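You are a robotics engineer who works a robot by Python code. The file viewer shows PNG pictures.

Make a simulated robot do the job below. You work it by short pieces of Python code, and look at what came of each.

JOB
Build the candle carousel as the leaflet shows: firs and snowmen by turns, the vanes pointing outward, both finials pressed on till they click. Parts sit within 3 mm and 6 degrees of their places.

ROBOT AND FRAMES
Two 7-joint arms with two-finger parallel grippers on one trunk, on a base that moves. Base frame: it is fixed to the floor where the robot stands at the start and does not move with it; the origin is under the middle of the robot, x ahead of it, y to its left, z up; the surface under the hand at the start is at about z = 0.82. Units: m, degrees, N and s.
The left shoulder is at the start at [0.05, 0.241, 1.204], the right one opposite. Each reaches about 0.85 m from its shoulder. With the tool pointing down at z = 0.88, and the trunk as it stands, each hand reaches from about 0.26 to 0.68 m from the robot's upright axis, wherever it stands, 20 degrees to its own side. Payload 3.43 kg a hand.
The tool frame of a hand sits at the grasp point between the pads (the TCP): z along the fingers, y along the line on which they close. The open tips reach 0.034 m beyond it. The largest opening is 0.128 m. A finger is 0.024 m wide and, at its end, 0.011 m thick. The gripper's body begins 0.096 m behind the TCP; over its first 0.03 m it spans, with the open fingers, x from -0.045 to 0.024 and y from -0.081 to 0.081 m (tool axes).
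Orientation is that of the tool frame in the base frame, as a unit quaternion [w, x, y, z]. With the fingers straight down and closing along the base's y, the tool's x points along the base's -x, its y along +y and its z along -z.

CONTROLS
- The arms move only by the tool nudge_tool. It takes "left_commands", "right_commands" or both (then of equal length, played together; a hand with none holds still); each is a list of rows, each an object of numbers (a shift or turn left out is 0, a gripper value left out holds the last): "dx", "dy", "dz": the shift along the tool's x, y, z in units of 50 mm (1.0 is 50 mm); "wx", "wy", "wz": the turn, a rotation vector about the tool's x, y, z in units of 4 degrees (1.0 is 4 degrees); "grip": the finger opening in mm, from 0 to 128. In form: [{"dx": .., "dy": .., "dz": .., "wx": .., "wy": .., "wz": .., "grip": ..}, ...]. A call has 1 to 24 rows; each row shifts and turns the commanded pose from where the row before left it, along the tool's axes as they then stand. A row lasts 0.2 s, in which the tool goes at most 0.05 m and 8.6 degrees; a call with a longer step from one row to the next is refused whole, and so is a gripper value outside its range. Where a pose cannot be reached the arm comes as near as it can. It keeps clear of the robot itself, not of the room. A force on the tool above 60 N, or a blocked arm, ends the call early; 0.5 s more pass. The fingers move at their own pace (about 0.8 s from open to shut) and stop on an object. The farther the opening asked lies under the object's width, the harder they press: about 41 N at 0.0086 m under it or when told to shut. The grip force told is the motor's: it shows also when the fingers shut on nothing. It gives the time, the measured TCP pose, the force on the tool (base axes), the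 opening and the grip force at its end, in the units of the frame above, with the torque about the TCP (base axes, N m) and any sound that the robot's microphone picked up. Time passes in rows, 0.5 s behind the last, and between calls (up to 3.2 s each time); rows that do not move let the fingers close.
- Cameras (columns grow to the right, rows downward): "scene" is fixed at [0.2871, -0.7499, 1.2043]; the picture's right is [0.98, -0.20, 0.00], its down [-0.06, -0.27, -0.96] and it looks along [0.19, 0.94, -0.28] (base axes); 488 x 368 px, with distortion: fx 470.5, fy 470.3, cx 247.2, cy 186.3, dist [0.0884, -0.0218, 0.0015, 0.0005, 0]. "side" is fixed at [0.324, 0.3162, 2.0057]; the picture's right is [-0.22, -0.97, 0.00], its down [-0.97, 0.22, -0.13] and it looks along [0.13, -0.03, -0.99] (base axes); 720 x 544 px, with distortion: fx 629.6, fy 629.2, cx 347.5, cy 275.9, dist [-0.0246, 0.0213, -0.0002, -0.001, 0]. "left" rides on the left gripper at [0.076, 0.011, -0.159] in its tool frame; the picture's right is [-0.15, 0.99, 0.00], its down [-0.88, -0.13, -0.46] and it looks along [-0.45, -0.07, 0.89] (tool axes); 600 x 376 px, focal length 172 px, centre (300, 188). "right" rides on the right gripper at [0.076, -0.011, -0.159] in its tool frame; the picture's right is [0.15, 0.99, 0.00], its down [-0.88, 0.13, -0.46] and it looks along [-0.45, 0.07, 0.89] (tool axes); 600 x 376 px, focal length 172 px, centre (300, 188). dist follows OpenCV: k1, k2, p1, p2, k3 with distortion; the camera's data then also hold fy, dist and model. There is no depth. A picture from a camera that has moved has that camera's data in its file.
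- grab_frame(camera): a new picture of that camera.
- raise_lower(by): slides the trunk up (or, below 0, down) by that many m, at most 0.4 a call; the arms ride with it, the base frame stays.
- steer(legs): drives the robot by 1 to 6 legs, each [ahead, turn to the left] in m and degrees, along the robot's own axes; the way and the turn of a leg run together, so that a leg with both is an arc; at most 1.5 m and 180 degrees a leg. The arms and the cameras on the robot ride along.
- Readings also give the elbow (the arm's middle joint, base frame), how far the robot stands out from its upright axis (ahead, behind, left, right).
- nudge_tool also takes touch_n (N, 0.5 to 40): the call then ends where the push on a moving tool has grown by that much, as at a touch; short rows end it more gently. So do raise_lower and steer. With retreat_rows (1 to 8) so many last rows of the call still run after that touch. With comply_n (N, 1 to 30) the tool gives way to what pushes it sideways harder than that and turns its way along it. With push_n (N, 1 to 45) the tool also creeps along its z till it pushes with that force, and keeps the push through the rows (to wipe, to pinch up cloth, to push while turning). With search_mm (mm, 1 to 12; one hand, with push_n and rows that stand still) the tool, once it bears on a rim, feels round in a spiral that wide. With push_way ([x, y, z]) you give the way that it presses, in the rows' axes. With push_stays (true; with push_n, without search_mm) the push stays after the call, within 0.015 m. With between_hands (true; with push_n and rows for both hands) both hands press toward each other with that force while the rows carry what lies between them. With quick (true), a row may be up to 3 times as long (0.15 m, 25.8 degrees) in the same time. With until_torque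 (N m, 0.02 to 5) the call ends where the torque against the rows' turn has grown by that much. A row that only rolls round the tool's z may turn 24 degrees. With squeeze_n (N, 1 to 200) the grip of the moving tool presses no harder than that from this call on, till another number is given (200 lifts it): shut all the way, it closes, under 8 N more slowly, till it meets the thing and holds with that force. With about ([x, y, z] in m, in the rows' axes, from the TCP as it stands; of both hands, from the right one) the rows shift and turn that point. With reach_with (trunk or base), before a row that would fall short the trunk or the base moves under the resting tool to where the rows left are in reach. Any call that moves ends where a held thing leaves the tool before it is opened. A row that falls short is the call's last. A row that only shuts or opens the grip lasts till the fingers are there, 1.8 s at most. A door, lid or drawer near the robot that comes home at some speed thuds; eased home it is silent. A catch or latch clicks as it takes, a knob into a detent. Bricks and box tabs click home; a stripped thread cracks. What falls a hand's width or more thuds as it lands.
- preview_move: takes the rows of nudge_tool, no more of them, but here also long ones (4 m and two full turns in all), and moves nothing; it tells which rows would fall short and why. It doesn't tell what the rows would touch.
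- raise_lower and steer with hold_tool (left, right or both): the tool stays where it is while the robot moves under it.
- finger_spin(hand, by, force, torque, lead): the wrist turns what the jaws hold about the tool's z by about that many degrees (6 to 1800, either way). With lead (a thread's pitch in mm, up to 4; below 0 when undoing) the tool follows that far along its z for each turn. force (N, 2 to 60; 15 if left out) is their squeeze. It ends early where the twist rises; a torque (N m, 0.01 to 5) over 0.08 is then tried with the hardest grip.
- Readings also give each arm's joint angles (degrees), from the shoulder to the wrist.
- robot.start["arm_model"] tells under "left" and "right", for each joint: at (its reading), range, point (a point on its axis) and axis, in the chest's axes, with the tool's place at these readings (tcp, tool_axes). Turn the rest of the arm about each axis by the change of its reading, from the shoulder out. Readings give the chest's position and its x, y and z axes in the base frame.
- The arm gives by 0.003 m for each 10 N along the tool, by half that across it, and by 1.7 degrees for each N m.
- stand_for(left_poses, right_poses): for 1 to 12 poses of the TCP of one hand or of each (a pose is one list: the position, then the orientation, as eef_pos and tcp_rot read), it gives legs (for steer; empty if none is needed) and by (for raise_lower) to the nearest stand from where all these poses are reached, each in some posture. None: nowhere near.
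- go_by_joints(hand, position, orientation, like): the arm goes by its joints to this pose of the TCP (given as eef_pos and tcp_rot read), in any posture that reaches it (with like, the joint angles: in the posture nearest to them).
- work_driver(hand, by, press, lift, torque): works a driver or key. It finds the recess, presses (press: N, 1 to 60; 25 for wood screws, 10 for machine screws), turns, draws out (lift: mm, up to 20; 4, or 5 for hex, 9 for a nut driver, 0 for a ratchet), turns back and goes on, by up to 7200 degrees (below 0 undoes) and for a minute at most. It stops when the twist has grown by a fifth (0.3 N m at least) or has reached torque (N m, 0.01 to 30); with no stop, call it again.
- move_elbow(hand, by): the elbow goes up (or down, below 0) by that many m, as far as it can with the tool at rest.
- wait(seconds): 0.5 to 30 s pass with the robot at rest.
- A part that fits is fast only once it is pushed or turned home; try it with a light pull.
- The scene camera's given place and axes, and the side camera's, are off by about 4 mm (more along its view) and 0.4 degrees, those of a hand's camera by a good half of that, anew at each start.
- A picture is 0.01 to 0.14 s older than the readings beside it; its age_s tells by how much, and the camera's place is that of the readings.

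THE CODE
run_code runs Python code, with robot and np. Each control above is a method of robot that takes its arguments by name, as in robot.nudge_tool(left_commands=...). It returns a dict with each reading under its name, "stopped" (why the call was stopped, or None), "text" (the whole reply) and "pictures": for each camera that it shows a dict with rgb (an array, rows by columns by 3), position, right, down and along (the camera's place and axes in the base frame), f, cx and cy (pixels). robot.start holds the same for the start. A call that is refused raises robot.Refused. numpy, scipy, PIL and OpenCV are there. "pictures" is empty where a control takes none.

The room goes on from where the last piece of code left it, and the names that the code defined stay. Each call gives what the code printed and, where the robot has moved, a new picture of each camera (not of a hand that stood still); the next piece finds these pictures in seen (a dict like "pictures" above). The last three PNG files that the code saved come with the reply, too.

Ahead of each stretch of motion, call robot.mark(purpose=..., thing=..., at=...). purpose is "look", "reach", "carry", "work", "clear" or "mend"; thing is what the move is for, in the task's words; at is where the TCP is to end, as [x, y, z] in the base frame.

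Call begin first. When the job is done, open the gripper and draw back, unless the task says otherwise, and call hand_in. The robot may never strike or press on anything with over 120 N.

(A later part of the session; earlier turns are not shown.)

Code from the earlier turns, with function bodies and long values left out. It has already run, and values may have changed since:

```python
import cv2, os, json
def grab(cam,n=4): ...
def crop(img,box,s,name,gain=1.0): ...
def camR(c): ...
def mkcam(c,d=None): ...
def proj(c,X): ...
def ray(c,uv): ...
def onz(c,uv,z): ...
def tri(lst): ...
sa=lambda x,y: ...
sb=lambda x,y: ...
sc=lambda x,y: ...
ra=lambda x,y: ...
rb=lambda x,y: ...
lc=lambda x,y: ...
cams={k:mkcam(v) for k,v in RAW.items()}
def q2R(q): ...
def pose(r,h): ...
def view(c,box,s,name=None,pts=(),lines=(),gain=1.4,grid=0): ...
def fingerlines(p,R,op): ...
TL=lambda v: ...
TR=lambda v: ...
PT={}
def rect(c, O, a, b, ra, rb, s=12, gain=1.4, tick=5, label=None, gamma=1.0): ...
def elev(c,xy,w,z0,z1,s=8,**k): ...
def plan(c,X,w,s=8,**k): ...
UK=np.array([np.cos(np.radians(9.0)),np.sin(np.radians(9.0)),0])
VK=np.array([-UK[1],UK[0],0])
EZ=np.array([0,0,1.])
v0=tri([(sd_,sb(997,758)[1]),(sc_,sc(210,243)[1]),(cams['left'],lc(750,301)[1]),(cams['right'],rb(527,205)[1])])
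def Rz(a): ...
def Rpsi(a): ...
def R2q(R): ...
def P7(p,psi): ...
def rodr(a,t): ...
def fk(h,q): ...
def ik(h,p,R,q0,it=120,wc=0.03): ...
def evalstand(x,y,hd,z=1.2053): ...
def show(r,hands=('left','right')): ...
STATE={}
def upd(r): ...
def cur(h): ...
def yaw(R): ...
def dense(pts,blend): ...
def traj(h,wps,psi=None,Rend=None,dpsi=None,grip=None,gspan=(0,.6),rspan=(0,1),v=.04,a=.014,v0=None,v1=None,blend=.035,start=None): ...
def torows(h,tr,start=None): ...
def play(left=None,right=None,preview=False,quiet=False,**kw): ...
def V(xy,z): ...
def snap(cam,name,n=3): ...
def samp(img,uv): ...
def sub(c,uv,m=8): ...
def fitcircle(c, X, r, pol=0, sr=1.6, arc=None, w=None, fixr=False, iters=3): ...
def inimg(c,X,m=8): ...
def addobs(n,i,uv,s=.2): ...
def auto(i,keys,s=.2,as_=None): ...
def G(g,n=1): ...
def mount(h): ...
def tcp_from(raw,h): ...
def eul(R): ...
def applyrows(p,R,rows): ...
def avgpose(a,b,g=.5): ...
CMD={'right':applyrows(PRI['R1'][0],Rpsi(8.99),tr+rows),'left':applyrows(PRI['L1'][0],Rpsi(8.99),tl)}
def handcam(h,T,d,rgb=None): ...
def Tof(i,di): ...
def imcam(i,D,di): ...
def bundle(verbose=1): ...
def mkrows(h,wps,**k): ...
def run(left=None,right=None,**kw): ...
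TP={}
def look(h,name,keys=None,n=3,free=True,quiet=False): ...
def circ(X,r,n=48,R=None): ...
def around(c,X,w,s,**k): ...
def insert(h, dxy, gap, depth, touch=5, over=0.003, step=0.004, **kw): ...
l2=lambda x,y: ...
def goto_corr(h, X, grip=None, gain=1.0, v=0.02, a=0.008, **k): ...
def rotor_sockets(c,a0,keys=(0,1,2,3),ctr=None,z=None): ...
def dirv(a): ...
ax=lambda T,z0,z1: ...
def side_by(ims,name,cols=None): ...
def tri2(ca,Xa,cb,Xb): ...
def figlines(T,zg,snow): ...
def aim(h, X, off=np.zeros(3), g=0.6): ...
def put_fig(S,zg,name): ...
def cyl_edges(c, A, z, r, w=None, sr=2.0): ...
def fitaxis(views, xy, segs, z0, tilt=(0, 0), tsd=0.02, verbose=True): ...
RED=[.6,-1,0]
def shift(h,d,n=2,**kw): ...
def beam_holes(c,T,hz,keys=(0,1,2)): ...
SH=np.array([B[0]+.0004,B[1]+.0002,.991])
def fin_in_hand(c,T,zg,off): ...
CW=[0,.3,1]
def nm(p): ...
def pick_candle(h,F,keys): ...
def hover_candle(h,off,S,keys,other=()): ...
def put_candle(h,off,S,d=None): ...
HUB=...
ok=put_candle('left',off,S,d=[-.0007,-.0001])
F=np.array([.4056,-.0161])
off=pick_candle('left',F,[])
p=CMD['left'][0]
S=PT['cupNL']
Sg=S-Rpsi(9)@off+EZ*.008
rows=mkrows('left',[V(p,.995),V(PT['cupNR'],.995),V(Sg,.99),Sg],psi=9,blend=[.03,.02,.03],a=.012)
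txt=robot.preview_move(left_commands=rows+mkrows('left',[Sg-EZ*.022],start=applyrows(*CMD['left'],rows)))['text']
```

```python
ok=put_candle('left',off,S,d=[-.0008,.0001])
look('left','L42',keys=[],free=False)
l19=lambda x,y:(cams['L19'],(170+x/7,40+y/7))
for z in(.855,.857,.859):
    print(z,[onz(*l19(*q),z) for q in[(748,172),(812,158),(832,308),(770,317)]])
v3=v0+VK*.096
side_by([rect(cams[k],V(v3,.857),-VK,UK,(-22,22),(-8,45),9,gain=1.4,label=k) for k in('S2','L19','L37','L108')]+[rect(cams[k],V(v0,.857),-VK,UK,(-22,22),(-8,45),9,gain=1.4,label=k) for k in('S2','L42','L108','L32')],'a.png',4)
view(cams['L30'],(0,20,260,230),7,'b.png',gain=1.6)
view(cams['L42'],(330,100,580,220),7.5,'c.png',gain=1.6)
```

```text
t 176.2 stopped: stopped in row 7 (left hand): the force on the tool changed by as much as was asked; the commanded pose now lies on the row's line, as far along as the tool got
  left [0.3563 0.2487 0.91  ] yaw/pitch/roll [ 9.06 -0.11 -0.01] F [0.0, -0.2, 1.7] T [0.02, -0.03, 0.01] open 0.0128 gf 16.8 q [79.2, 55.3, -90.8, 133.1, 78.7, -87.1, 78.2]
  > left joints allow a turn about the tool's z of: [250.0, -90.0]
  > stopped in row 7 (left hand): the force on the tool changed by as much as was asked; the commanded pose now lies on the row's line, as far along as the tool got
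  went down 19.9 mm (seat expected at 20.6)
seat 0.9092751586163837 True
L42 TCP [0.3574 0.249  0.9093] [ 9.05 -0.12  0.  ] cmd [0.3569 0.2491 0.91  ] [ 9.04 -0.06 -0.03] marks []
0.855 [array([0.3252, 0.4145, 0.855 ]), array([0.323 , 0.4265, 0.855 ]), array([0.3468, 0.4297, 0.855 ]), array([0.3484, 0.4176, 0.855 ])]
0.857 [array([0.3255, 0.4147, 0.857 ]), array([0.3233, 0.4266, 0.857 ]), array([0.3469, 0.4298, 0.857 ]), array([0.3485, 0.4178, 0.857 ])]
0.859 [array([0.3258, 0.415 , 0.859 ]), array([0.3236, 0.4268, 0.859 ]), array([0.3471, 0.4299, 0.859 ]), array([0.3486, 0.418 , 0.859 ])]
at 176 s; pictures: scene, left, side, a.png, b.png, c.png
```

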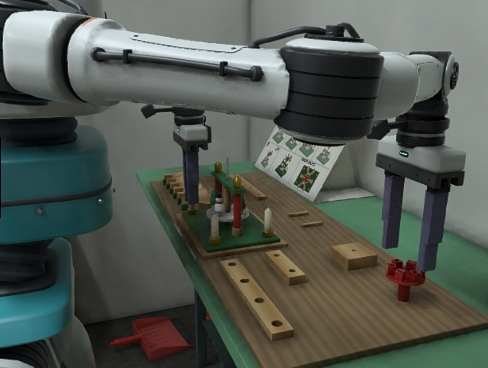

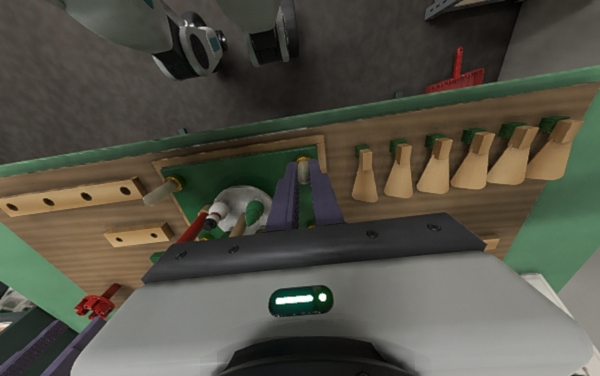

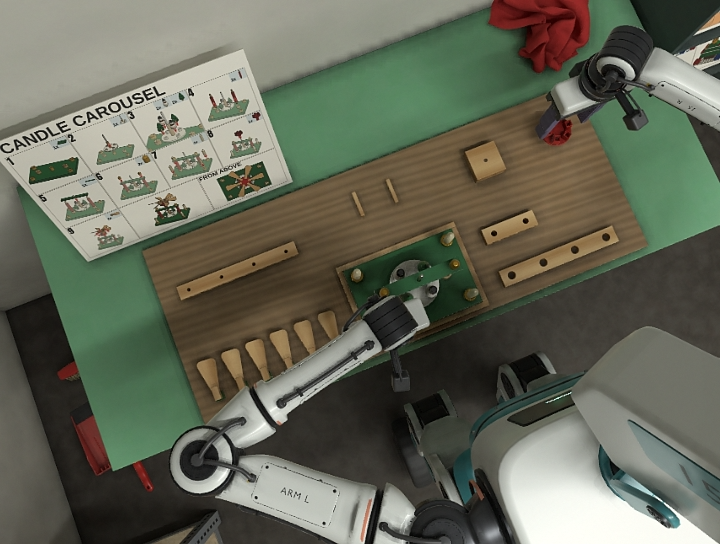

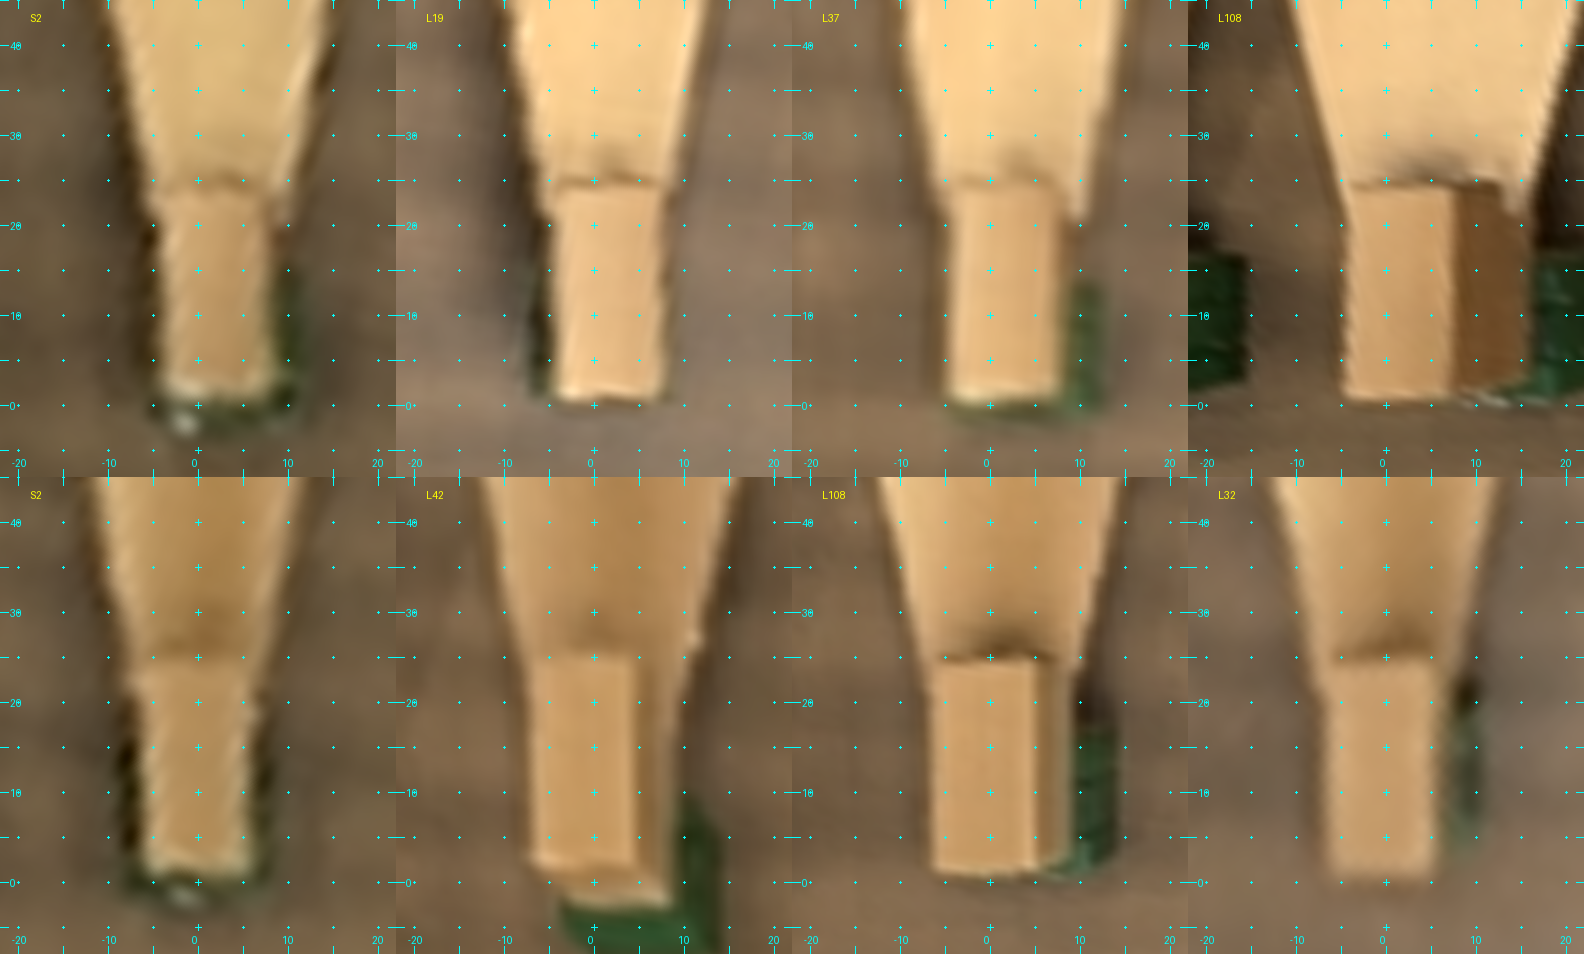

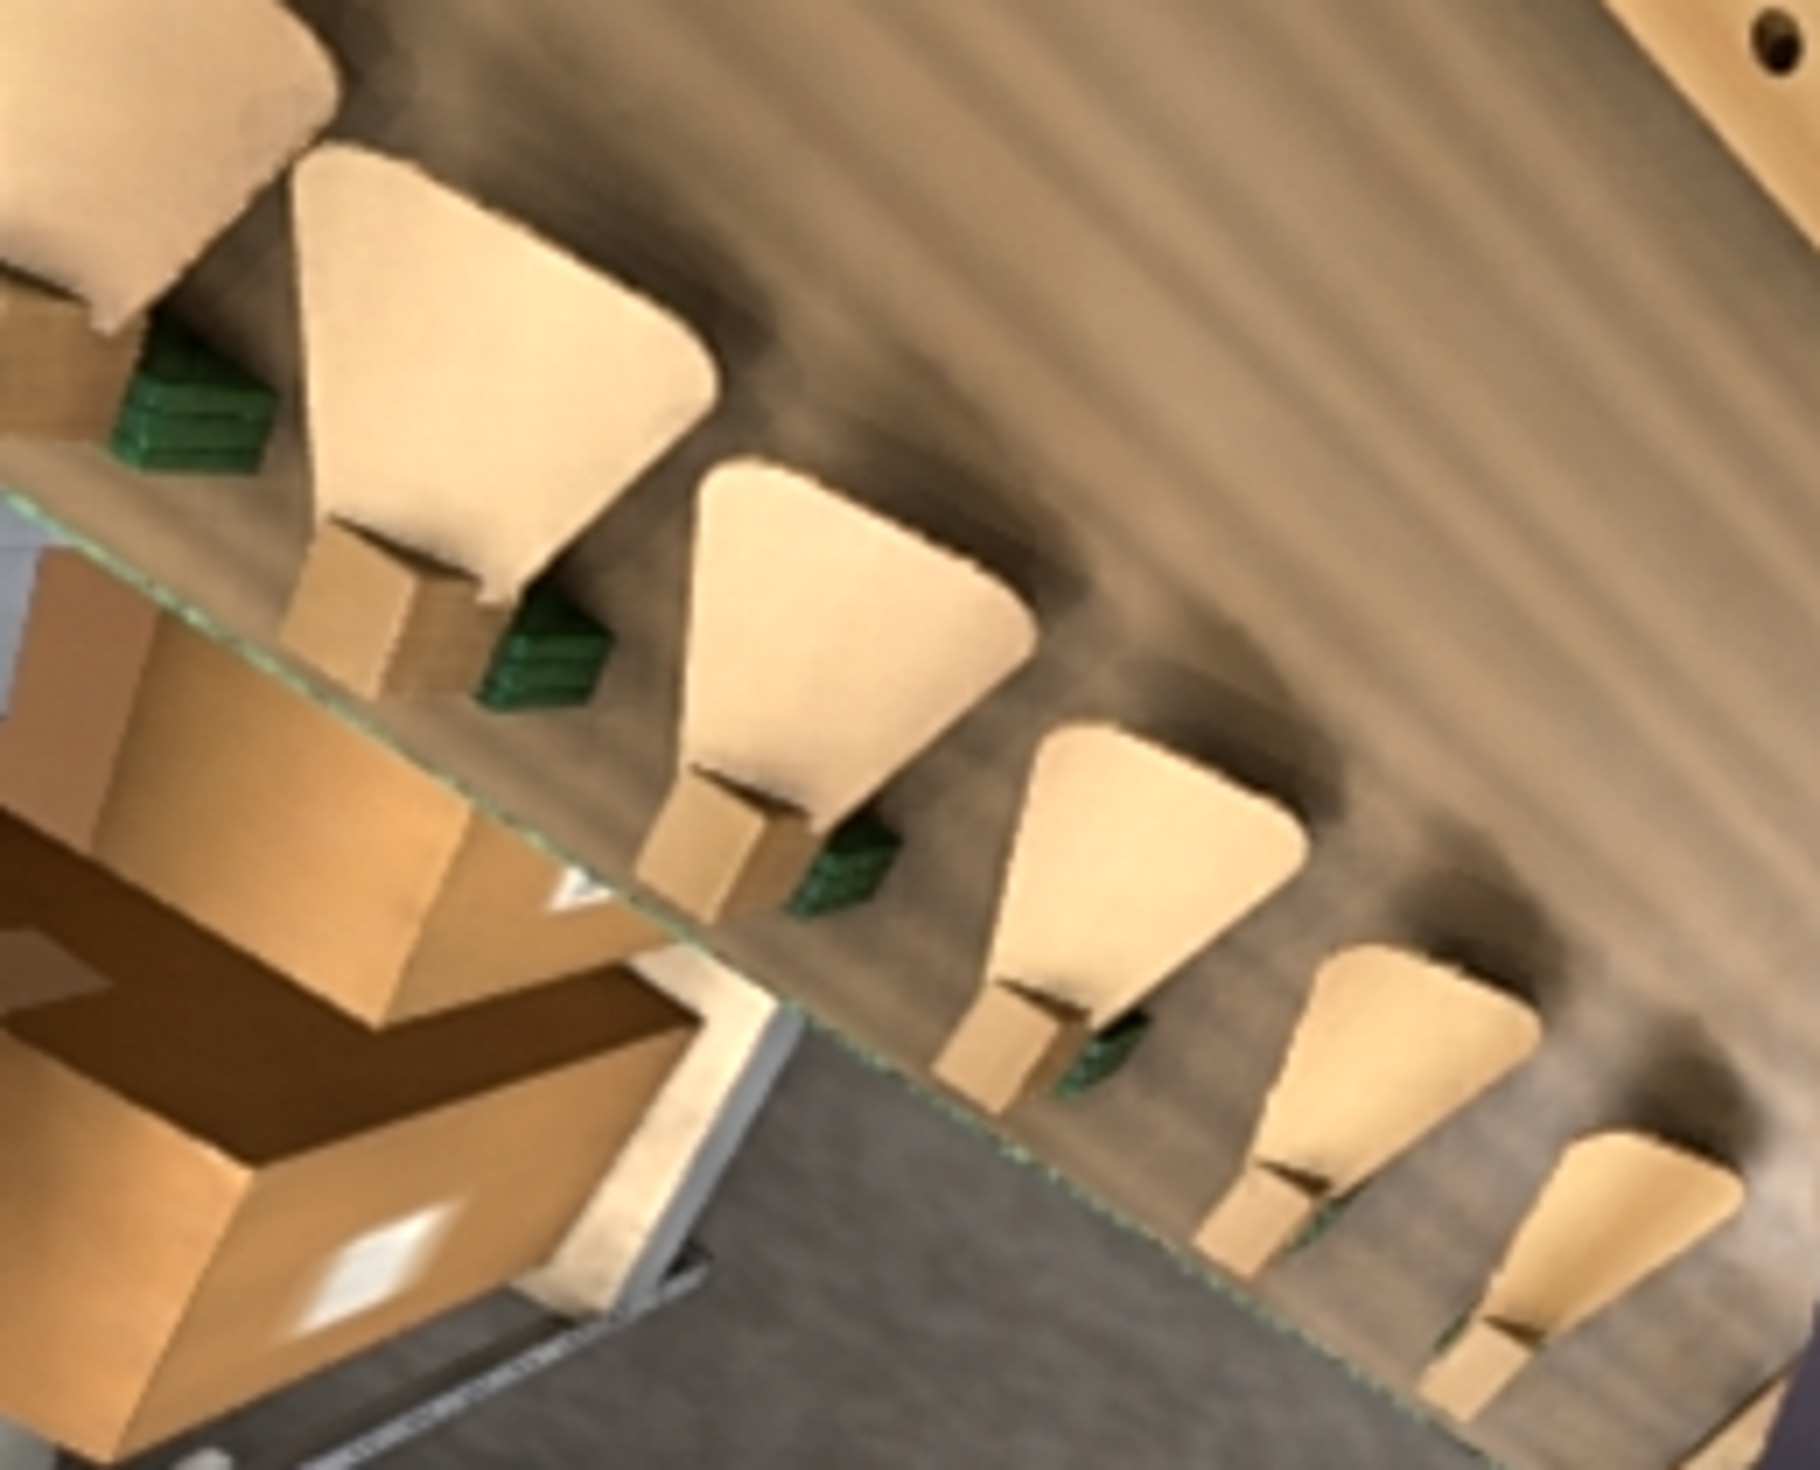

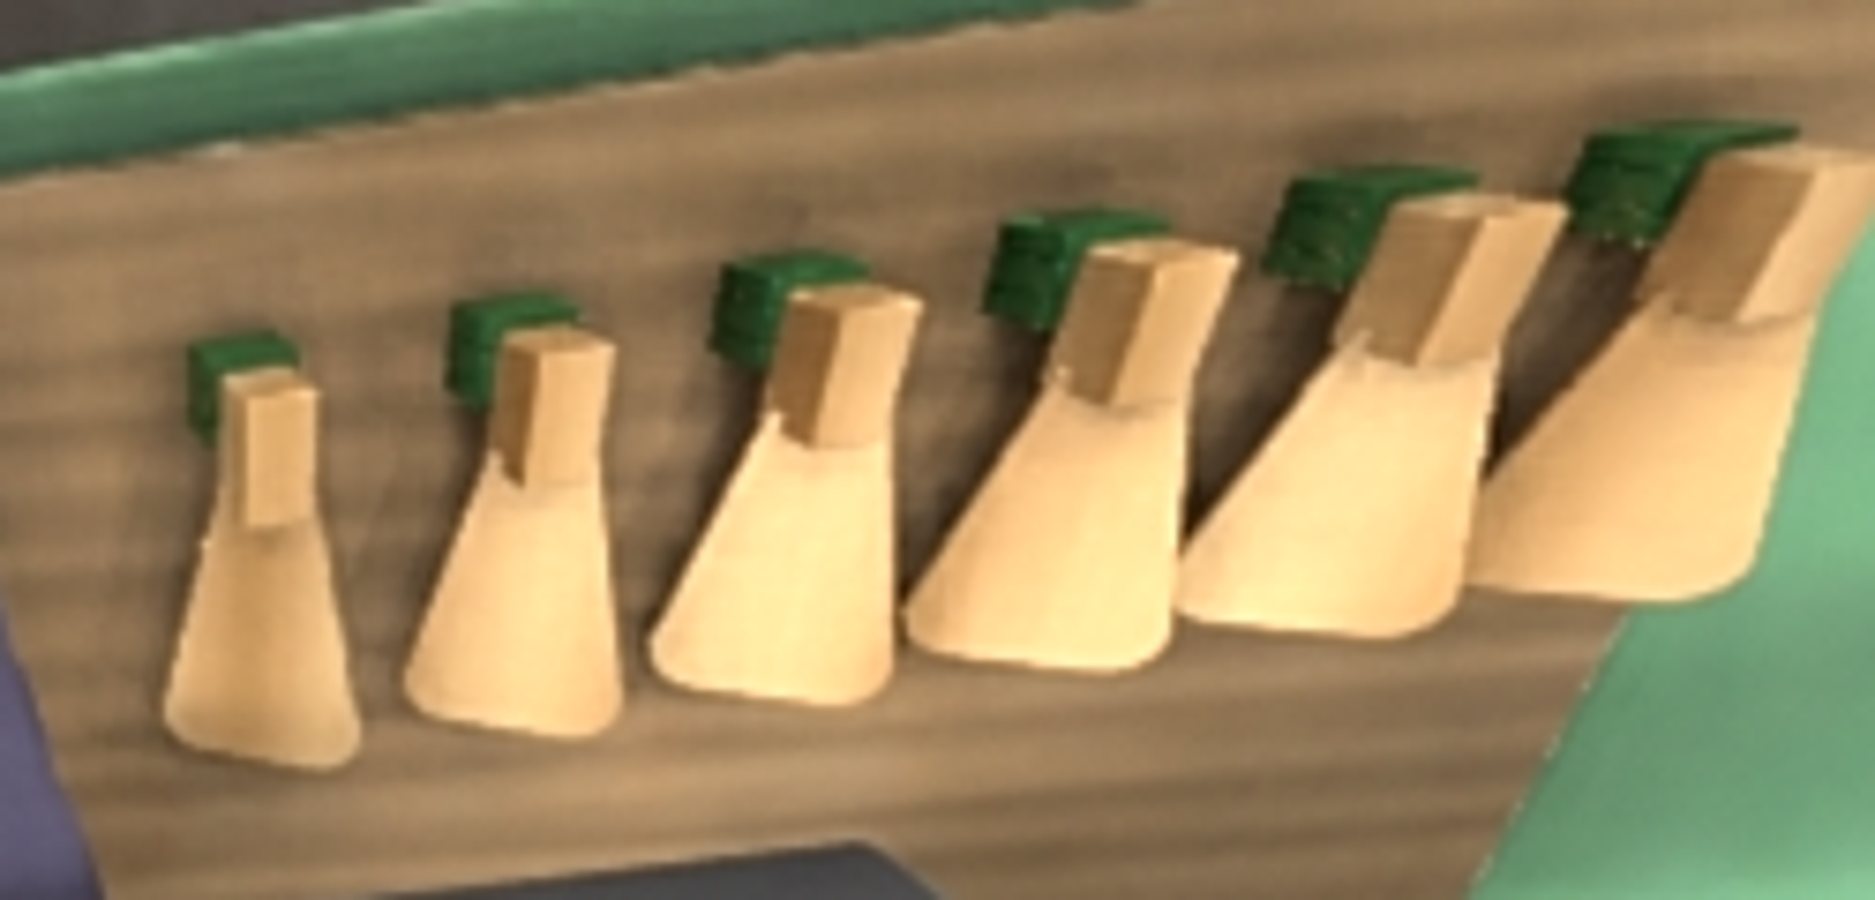

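```python
ZV=.8575
VIN=[np.array([.3390,.3278,ZV])+VK*.047*k for k in range(6)]
p=CMD['left'][0]; F=VIN[2]+UK*.0075
rows=G(28)+mkrows('left',[V(p,.965),V(F,.955),V(F,.91)],psi=9,blend=[.012,.03],a=.012,grip=24,gspan=(.4,1))
txt=robot.preview_move(left_commands=rows)['text']; print(txt,len(rows))
assert 'every row' in txt
robot.mark(purpose='clear',thing='candle',at=V(F,.91).tolist())
r=run(left=rows)
look('left','L43',keys=[])
c=look('right','R39',keys=[]); T=TP['right']
def hublines(ctr,ang,z,half=.00575):
    L=[]
    for k in range(6):
        a=dirv(ang+60*k); b=dirv(ang+60*k+90); o=V(ctr,z)+a*.021
        L.append(np.array([o+half*(sa_*a+sb_*b) for sa_,sb_ in((1,1),(1,-1),(-1,-1),(-1,1),(1,1))]))
    return L
def fithub(c,ctr,ang,z,ks=range(6),half=.0050,span=3):
    # the sockets' bright rims: maximise brightness along the six squares
    t=np.linspace(-1,1,7); sq=np.concatenate([np.stack([t,0*t+s],1) for s in(1,-1)]+[np.stack([0*t+s,t],1) for s in(1,-1)])
    def pts(x,hf):
        return np.concatenate([V(x[:2],z)+dirv(x[2]+60*k)*(.021+hf*sq[:,:1])+dirv(x[2]+60*k+90)*hf*sq[:,1:] for k in ks])
    u=proj(c,V(ctr,z))[0]; img=np.asarray(c['rgb'],np.float32)[...,0]+np.asarray(c['rgb'],np.float32)[...,1]*0.5
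    def score(x):
        s=[]
        for hf in(half,.0022):
            uv=(proj(c,pts(x,hf))-.5).astype(np.float32); s.append(np.log(cv2.remap(img,uv[None,:,0],uv[None,:,1],cv2.INTER_CUBIC).clip(1,None)+15).mean())
        return s[0]-s[1]
    best=max(((score([ctr[0]+dx*1e-3,ctr[1]+dy*1e-3,ang+da]),dx,dy,da) for dx in np.arange(-span,span+.1,1) for dy in np.arange(-span,span+.1,1) for da in np.arange(-10,10.1,2)))
    from scipy.optimize import minimize
    s=minimize(lambda d:-score([ctr[0]+d[0]*1e-3,ctr[1]+d[1]*1e-3,ang+d[2]]),best[1:],method='Nelder-Mead',options=dict(initial_simplex=np.array(best[1:])+np.array([[0,0,0],[.5,0,0],[0,.5,0],[0,0,1.]]),xatol=.02))
    return np.array([ctr[0]+s.x[0]*1e-3,ctr[1]+s.x[1]*1e-3]),ang+s.x[2],-s.fun
for z in(.884,.886):
    for k in('R39','side','R2','R3'): print(z,k,fithub(cams[k],HUB,99,z))
hc,ha,_=fithub(c,HUB,99,.885)
a=around(c,V(HUB,.88),32,11,gain=2.4,lines=hublines(hc,ha,.885)+[circ(V(hc,.869),.028)])
def blocklines(O,ang,z=None):
    a=dirv(ang); b=dirv(ang+90); O=np.array(O,float)
    top=[O+a*u+b*t for u,t in((0,.006),(.024,.006),(.024,-.006),(0,-.006),(0,.006))]
    return [np.array(top),np.array([top[0],top[0]-EZ*.012,top[3]-EZ*.012,top[3]])]
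b=around(cams['L43'],VIN[2]+UK*.012,32,11,gain=1.4,lines=blocklines(VIN[2],9))
side_by([a,b],'a.png')
```

```text
every row is in reach 10
t 179.1 stopped: None
  left [0.3315 0.4212 0.9101] yaw/pitch/roll [ 9.06 -0.11 -0.12] F [0.4, 0.2, -0.5] T [-0.03, 0.03, -0.02] open 0.0234 gf 0.1 q [75.4, 87.1, -86.7, 127.5, 82.4, -81.3, 41.0]
  > left joints allow a turn about the tool's z of: [210.0, -130.0]
L43 TCP [0.332  0.4212 0.9098] [ 9.1  -0.12 -0.07] cmd [0.3317 0.4217 0.91  ] [ 9.01 -0.02 -0.02] marks []
R39 TCP [ 0.6513 -0.1583  0.9348] [9.13 0.14 0.17] cmd [ 0.6512 -0.1587  0.9347] [9.08 0.07 0.06] marks []
0.884 R39 (array([ 0.6513, -0.1584]), np.float64(99.51454339570208), np.float64(0.6203794479370117))
0.884 side (array([ 0.652 , -0.1608]), np.float64(99.80245759247836), np.float64(0.4834871292114258))
0.884 R2 (array([ 0.6519, -0.1603]), np.float64(98.68178551040944), np.float64(0.6864228248596191))
0.884 R3 (array([ 0.6519, -0.1603]), np.float64(98.61518161229169), np.float64(0.6993989944458008))
0.886 R39 (array([ 0.6506, -0.1586]), np.float64(99.21575895304416), np.float64(0.6288599967956543))
0.886 side (array([ 0.6513, -0.1599]), np.float64(99.8363753870402), np.float64(0.4885530471801758))
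0.886 R2 (array([ 0.6511, -0.1595]), np.float64(98.73797605502104), np.float64(0.6959757804870605))
0.886 R3 (array([ 0.6508, -0.1592]), np.float64(98.57767079631512), np.float64(0.7104220390319824))
at 179 s; pictures: scene, left, side, a.png
```

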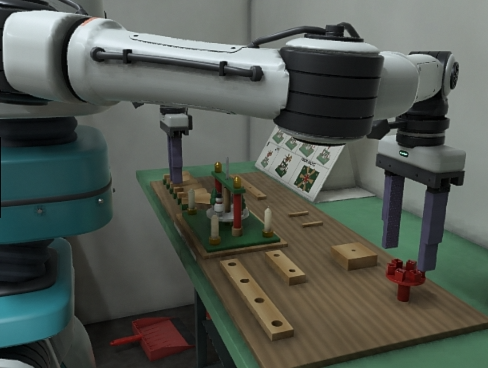

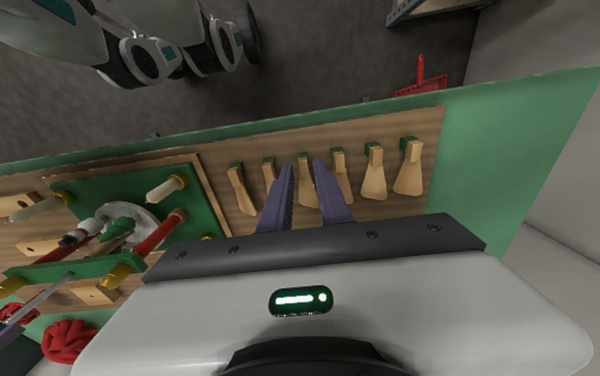

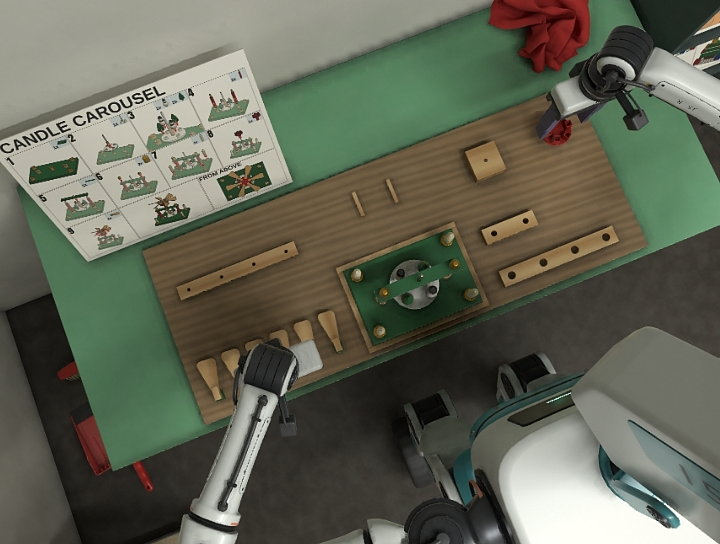

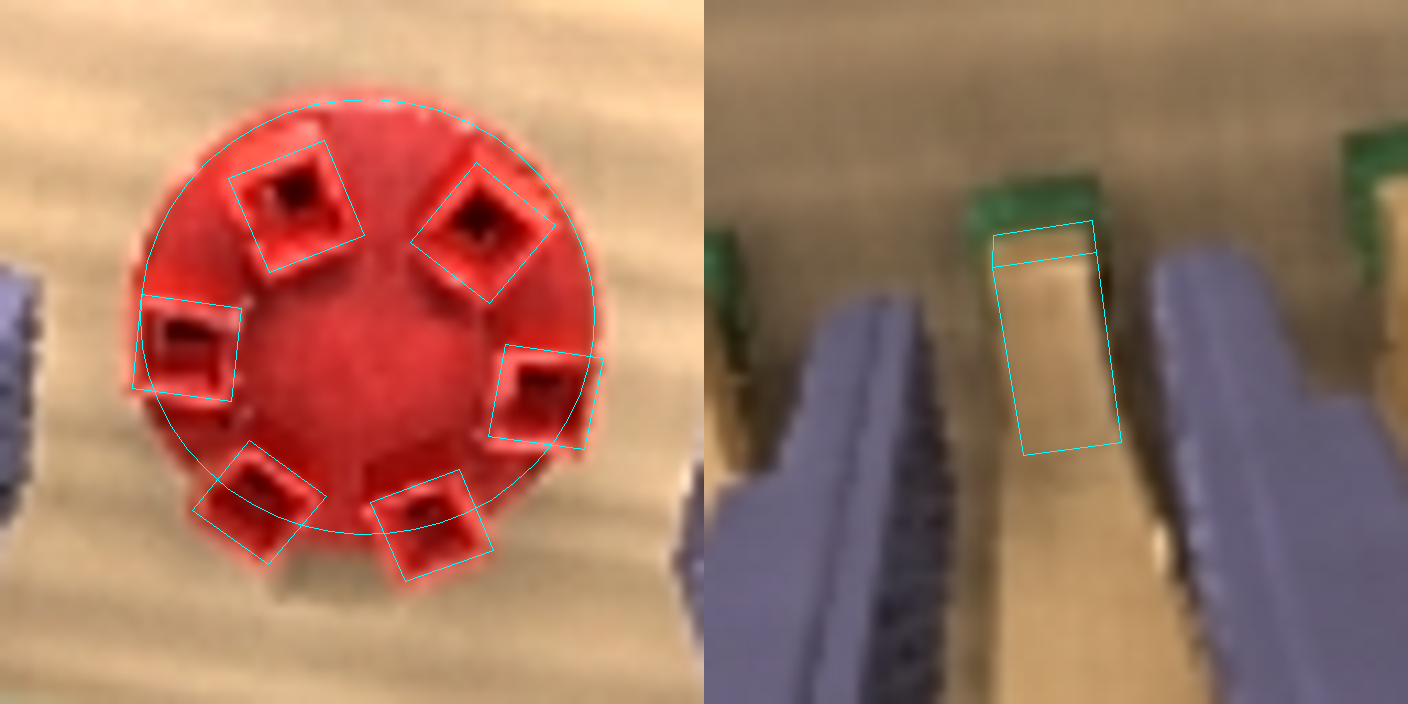

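```python
cR=cams['R39']
p,R=TP['right']
ims=[view(cR,(150,0,450,300),3,lines=hublines(hc,ha,.8855)+fingerlines(p,R,.072))]
ims[0].save('a.png')
c1=snap('scene','S_h0'); c2=snap('side','T_h0')
view(c1,(0,0,488,368),2,'b.png'); view(c2,(0,0,720,544),1.5,'c.png')
```

```text
at 179 s; pictures: a.png, b.png, c.png
```

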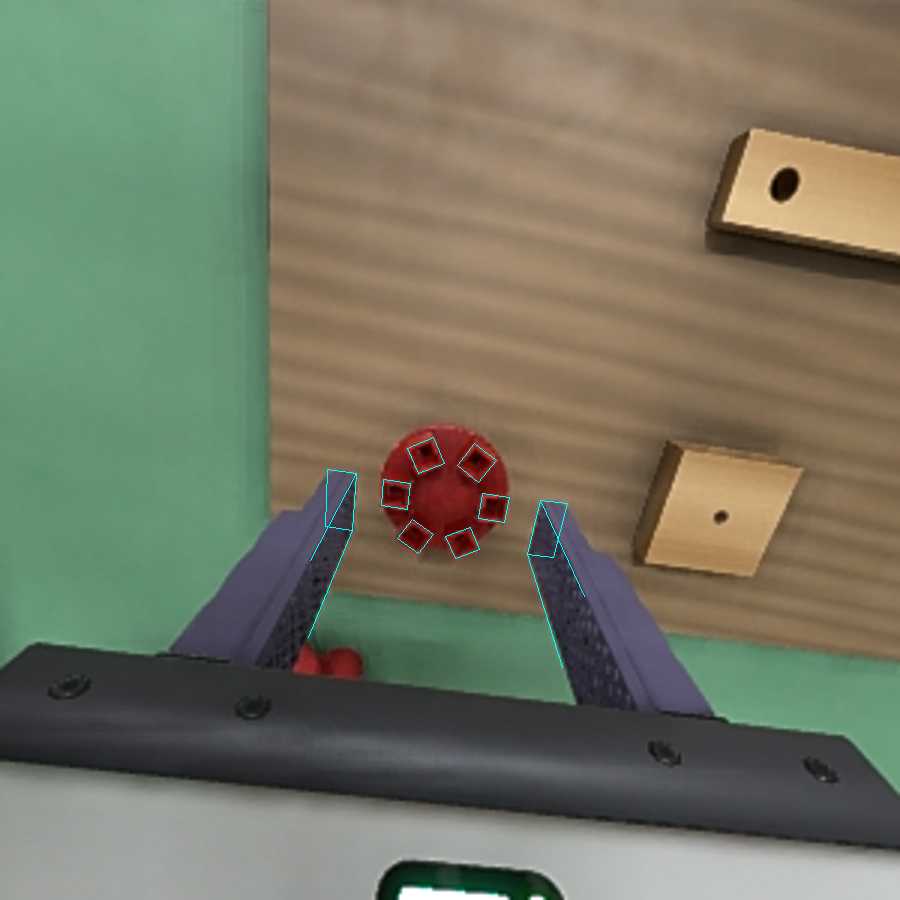

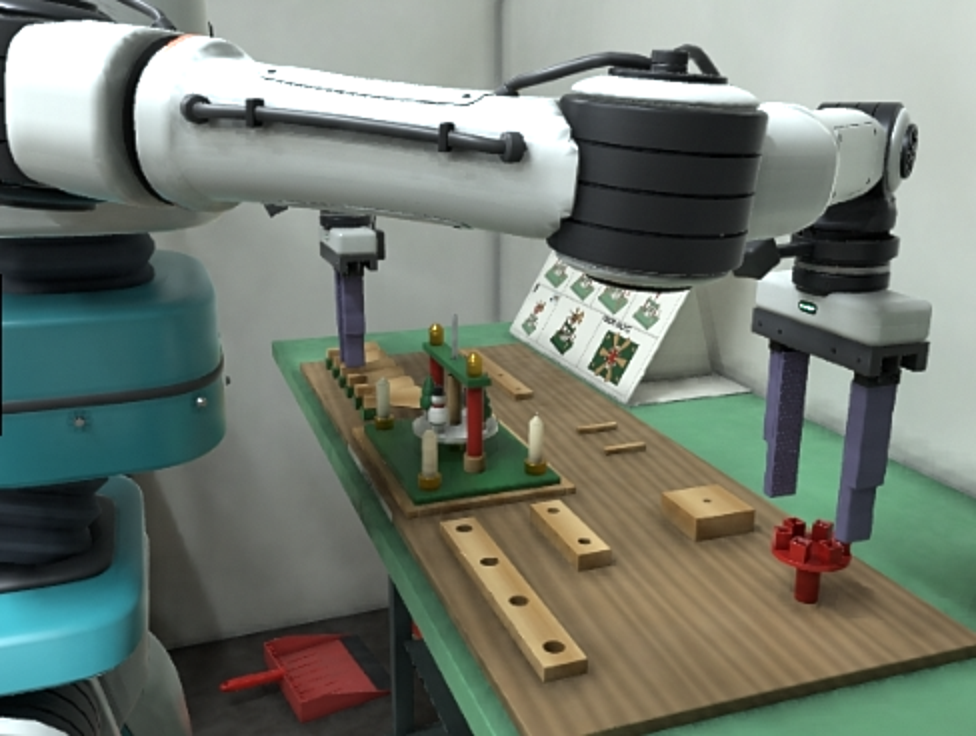

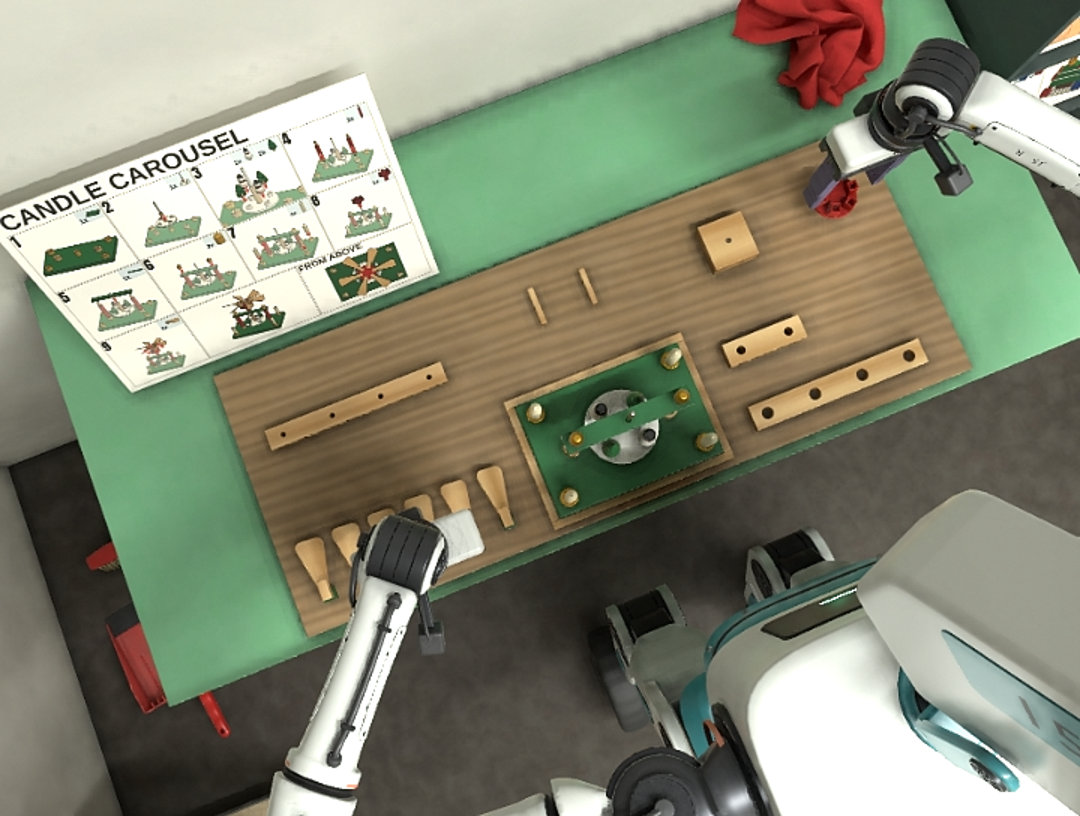

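```python
tgt=V(hc,0.907)
robot.mark(purpose='reach',thing='hub',at=[float(x) for x in tgt])
rows=goto_corr('right',tgt,gain=.7)
r=run(right=rows)
r=run(right=G(0),squeeze_n=20)
print(STATE['right_opening'],STATE['right_force'])
cR=look('right',nm('R'),keys=[],free=False)
print([k for k in cams if k.startswith('R')][-3:])
c1=snap('scene','S_h1')
p,R=TP['right']
side_by([around(cR,V(hc,.885),45,6,lines=hublines(hc,ha,.8855)),around(c1,V(hc,.87),45,6)],'a.png',2)
```

```text
t 180.1 stopped: None
  right [ 0.6522 -0.1583  0.9075] yaw/pitch/roll [9.18 0.22 0.13] F [0.0, -0.3, 0.2] T [0.01, 0.03, -0.01] open 0.0717 gf 0.0 q [80.5, 39.3, -85.3, 77.3, -96.7, 87.1, -142.4]
  > right joints allow a turn about the tool's z of: [310.0, -30.0]
t 181.7 stopped: None
  right [ 0.652  -0.1584  0.9079] yaw/pitch/roll [9.18 0.22 0.13] F [-1.4, 0.6, 1.2] T [0.0, 0.02, -0.03] open 0.0533 gf 20.0 q [80.5, 39.4, -85.3, 77.4, -96.6, 87.0, -142.4]
  > right joints allow a turn about the tool's z of: [310.0, -30.0]
0.0533 [-1.4, 0.6, 1.2]
R113 TCP [ 0.6514 -0.1586  0.9077] [9.15 0.12 0.21] cmd [ 0.6513 -0.1586  0.9071] [9.12 0.13 0.11] marks []
['R38', 'R39', 'R113']
at 182 s; pictures: scene, right, side, a.png
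```

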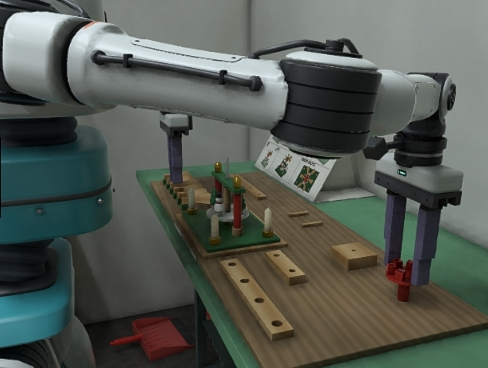

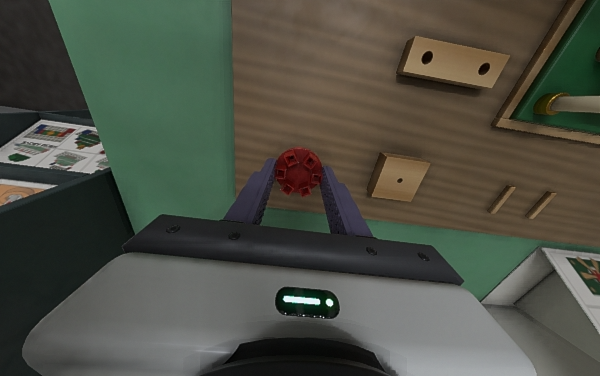

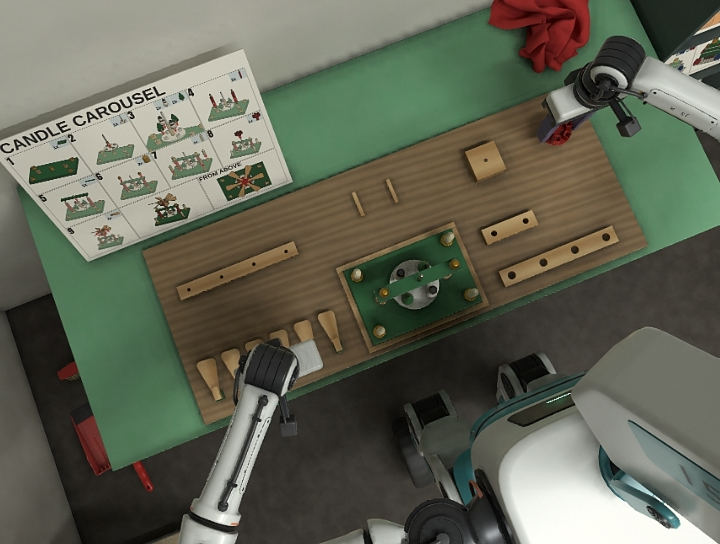

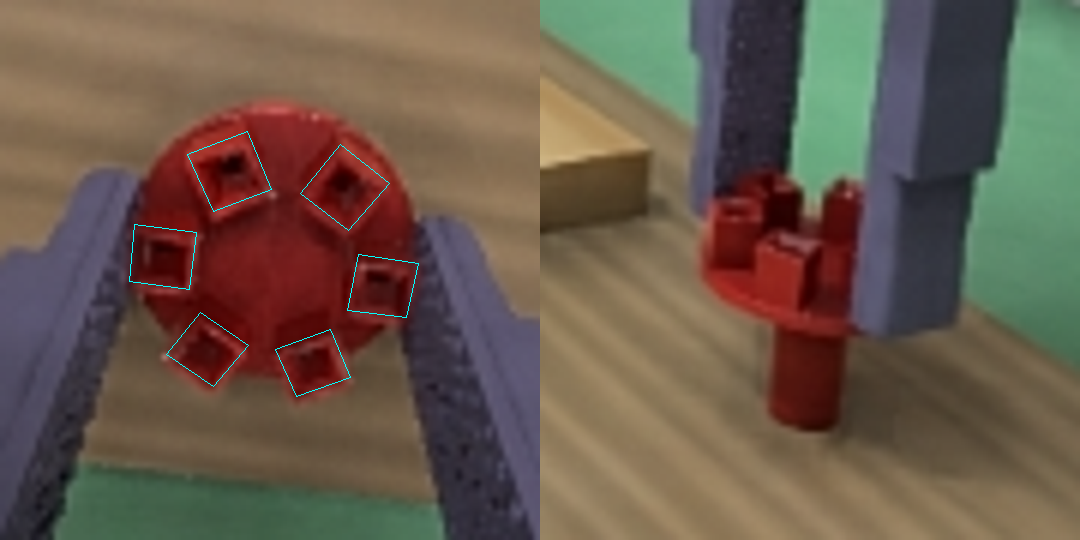

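```python
cR=cams['R113']
h2,a2,sc=fithub(cR,hc,ha,.8855,ks=[1,2,4,5]); print(h2,a2,sc)
h3,a3,sc=fithub(cR,hc,ha,.8855); print(h3,a3,sc)
x=fitaxis(['S_h1'],h3,[(np.arange(.835,.856,.002),.0085,RED)],.84)
p,R=TP['right']
HOFF=R.T@(V(h3,.8303)-p); print('foot in tool',HOFF*1e3)
print(SH)
hov=V(SH[:2],.991+.007)-Rpsi(9)@HOFF; print(hov)
p0=CMD['right'][0]
rows=mkrows('right',[p0+[0,0,.05],V(p0[:2]*.55+hov[:2]*.45,1.05),V(hov[:2]+[.03,-.045],hov[2]+.012),hov+[0,0,.006],hov],psi=9,blend=[.025,.06,.02,.005])
print(len(rows),robot.preview_move(right_commands=rows[:24])['text'])
cL=cams['L43']; print(proj(cL,V(SH[:2],.991)),proj(cL,V(SH[:2],1.03)))
```

```text
[ 0.6517 -0.1582] 99.80596554505772 0.5704841613769531
[ 0.6517 -0.158 ] 99.42891163683345 0.5334577560424805
axis at z=0.840 [ 0.6515 -0.1579] tilt deg [ 0.08 -0.05] {'S_h1': (10, 0.0, 8.5)}
foot in tool [-0.4835  0.2707 77.3674]
[0.4264 0.1696 0.991 ]
[0.4259 0.1692 1.0754]
14 every row is in reach
[[  7.6144 322.4099]] [[-82.9621 391.7222]]
at 182 s; pictures: scene, side
```

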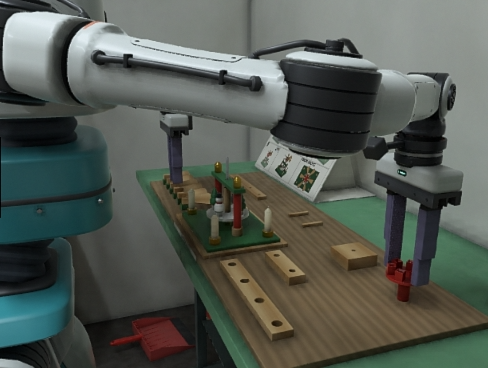

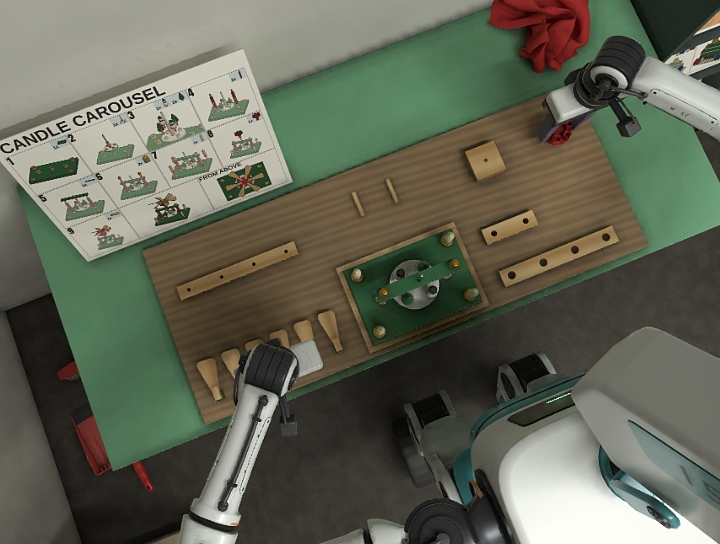

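```python
robot.mark(purpose='carry',thing='hub',at=[float(hov[0]),float(hov[1]),1.045])
r=run(right=rows)
nR=nm('R'); cR=look('right',nR,keys=[])
c1=snap('scene','S_h2')
p,R=TP['right']; foot=p+R@HOFF; print('foot',foot)
side_by([view(cR,(150,20,450,300),3),elev(c1,SH[:2],40,940,1070,6.5)],'a.png',2)
```

```text
t 185.0 stopped: None
  right [0.425  0.1681 1.0775] yaw/pitch/roll [9.06 0.1  0.24] F [-0.6, 0.5, -0.3] T [0.03, 0.01, -0.06] open 0.0533 gf 19.8 q [100.6, -5.7, -81.2, 81.7, -80.6, 98.8, -91.2]
  > right joints allow a turn about the tool's z of: [280.0, -80.0]
R114 TCP [0.425  0.1686 1.0774] [9.06 0.08 0.28] cmd [0.4258 0.169  1.0757] [9.01 0.01 0.04] marks []
foot [0.4253 0.1693 1.    ]
at 185 s; pictures: scene, right, side, a.png
```

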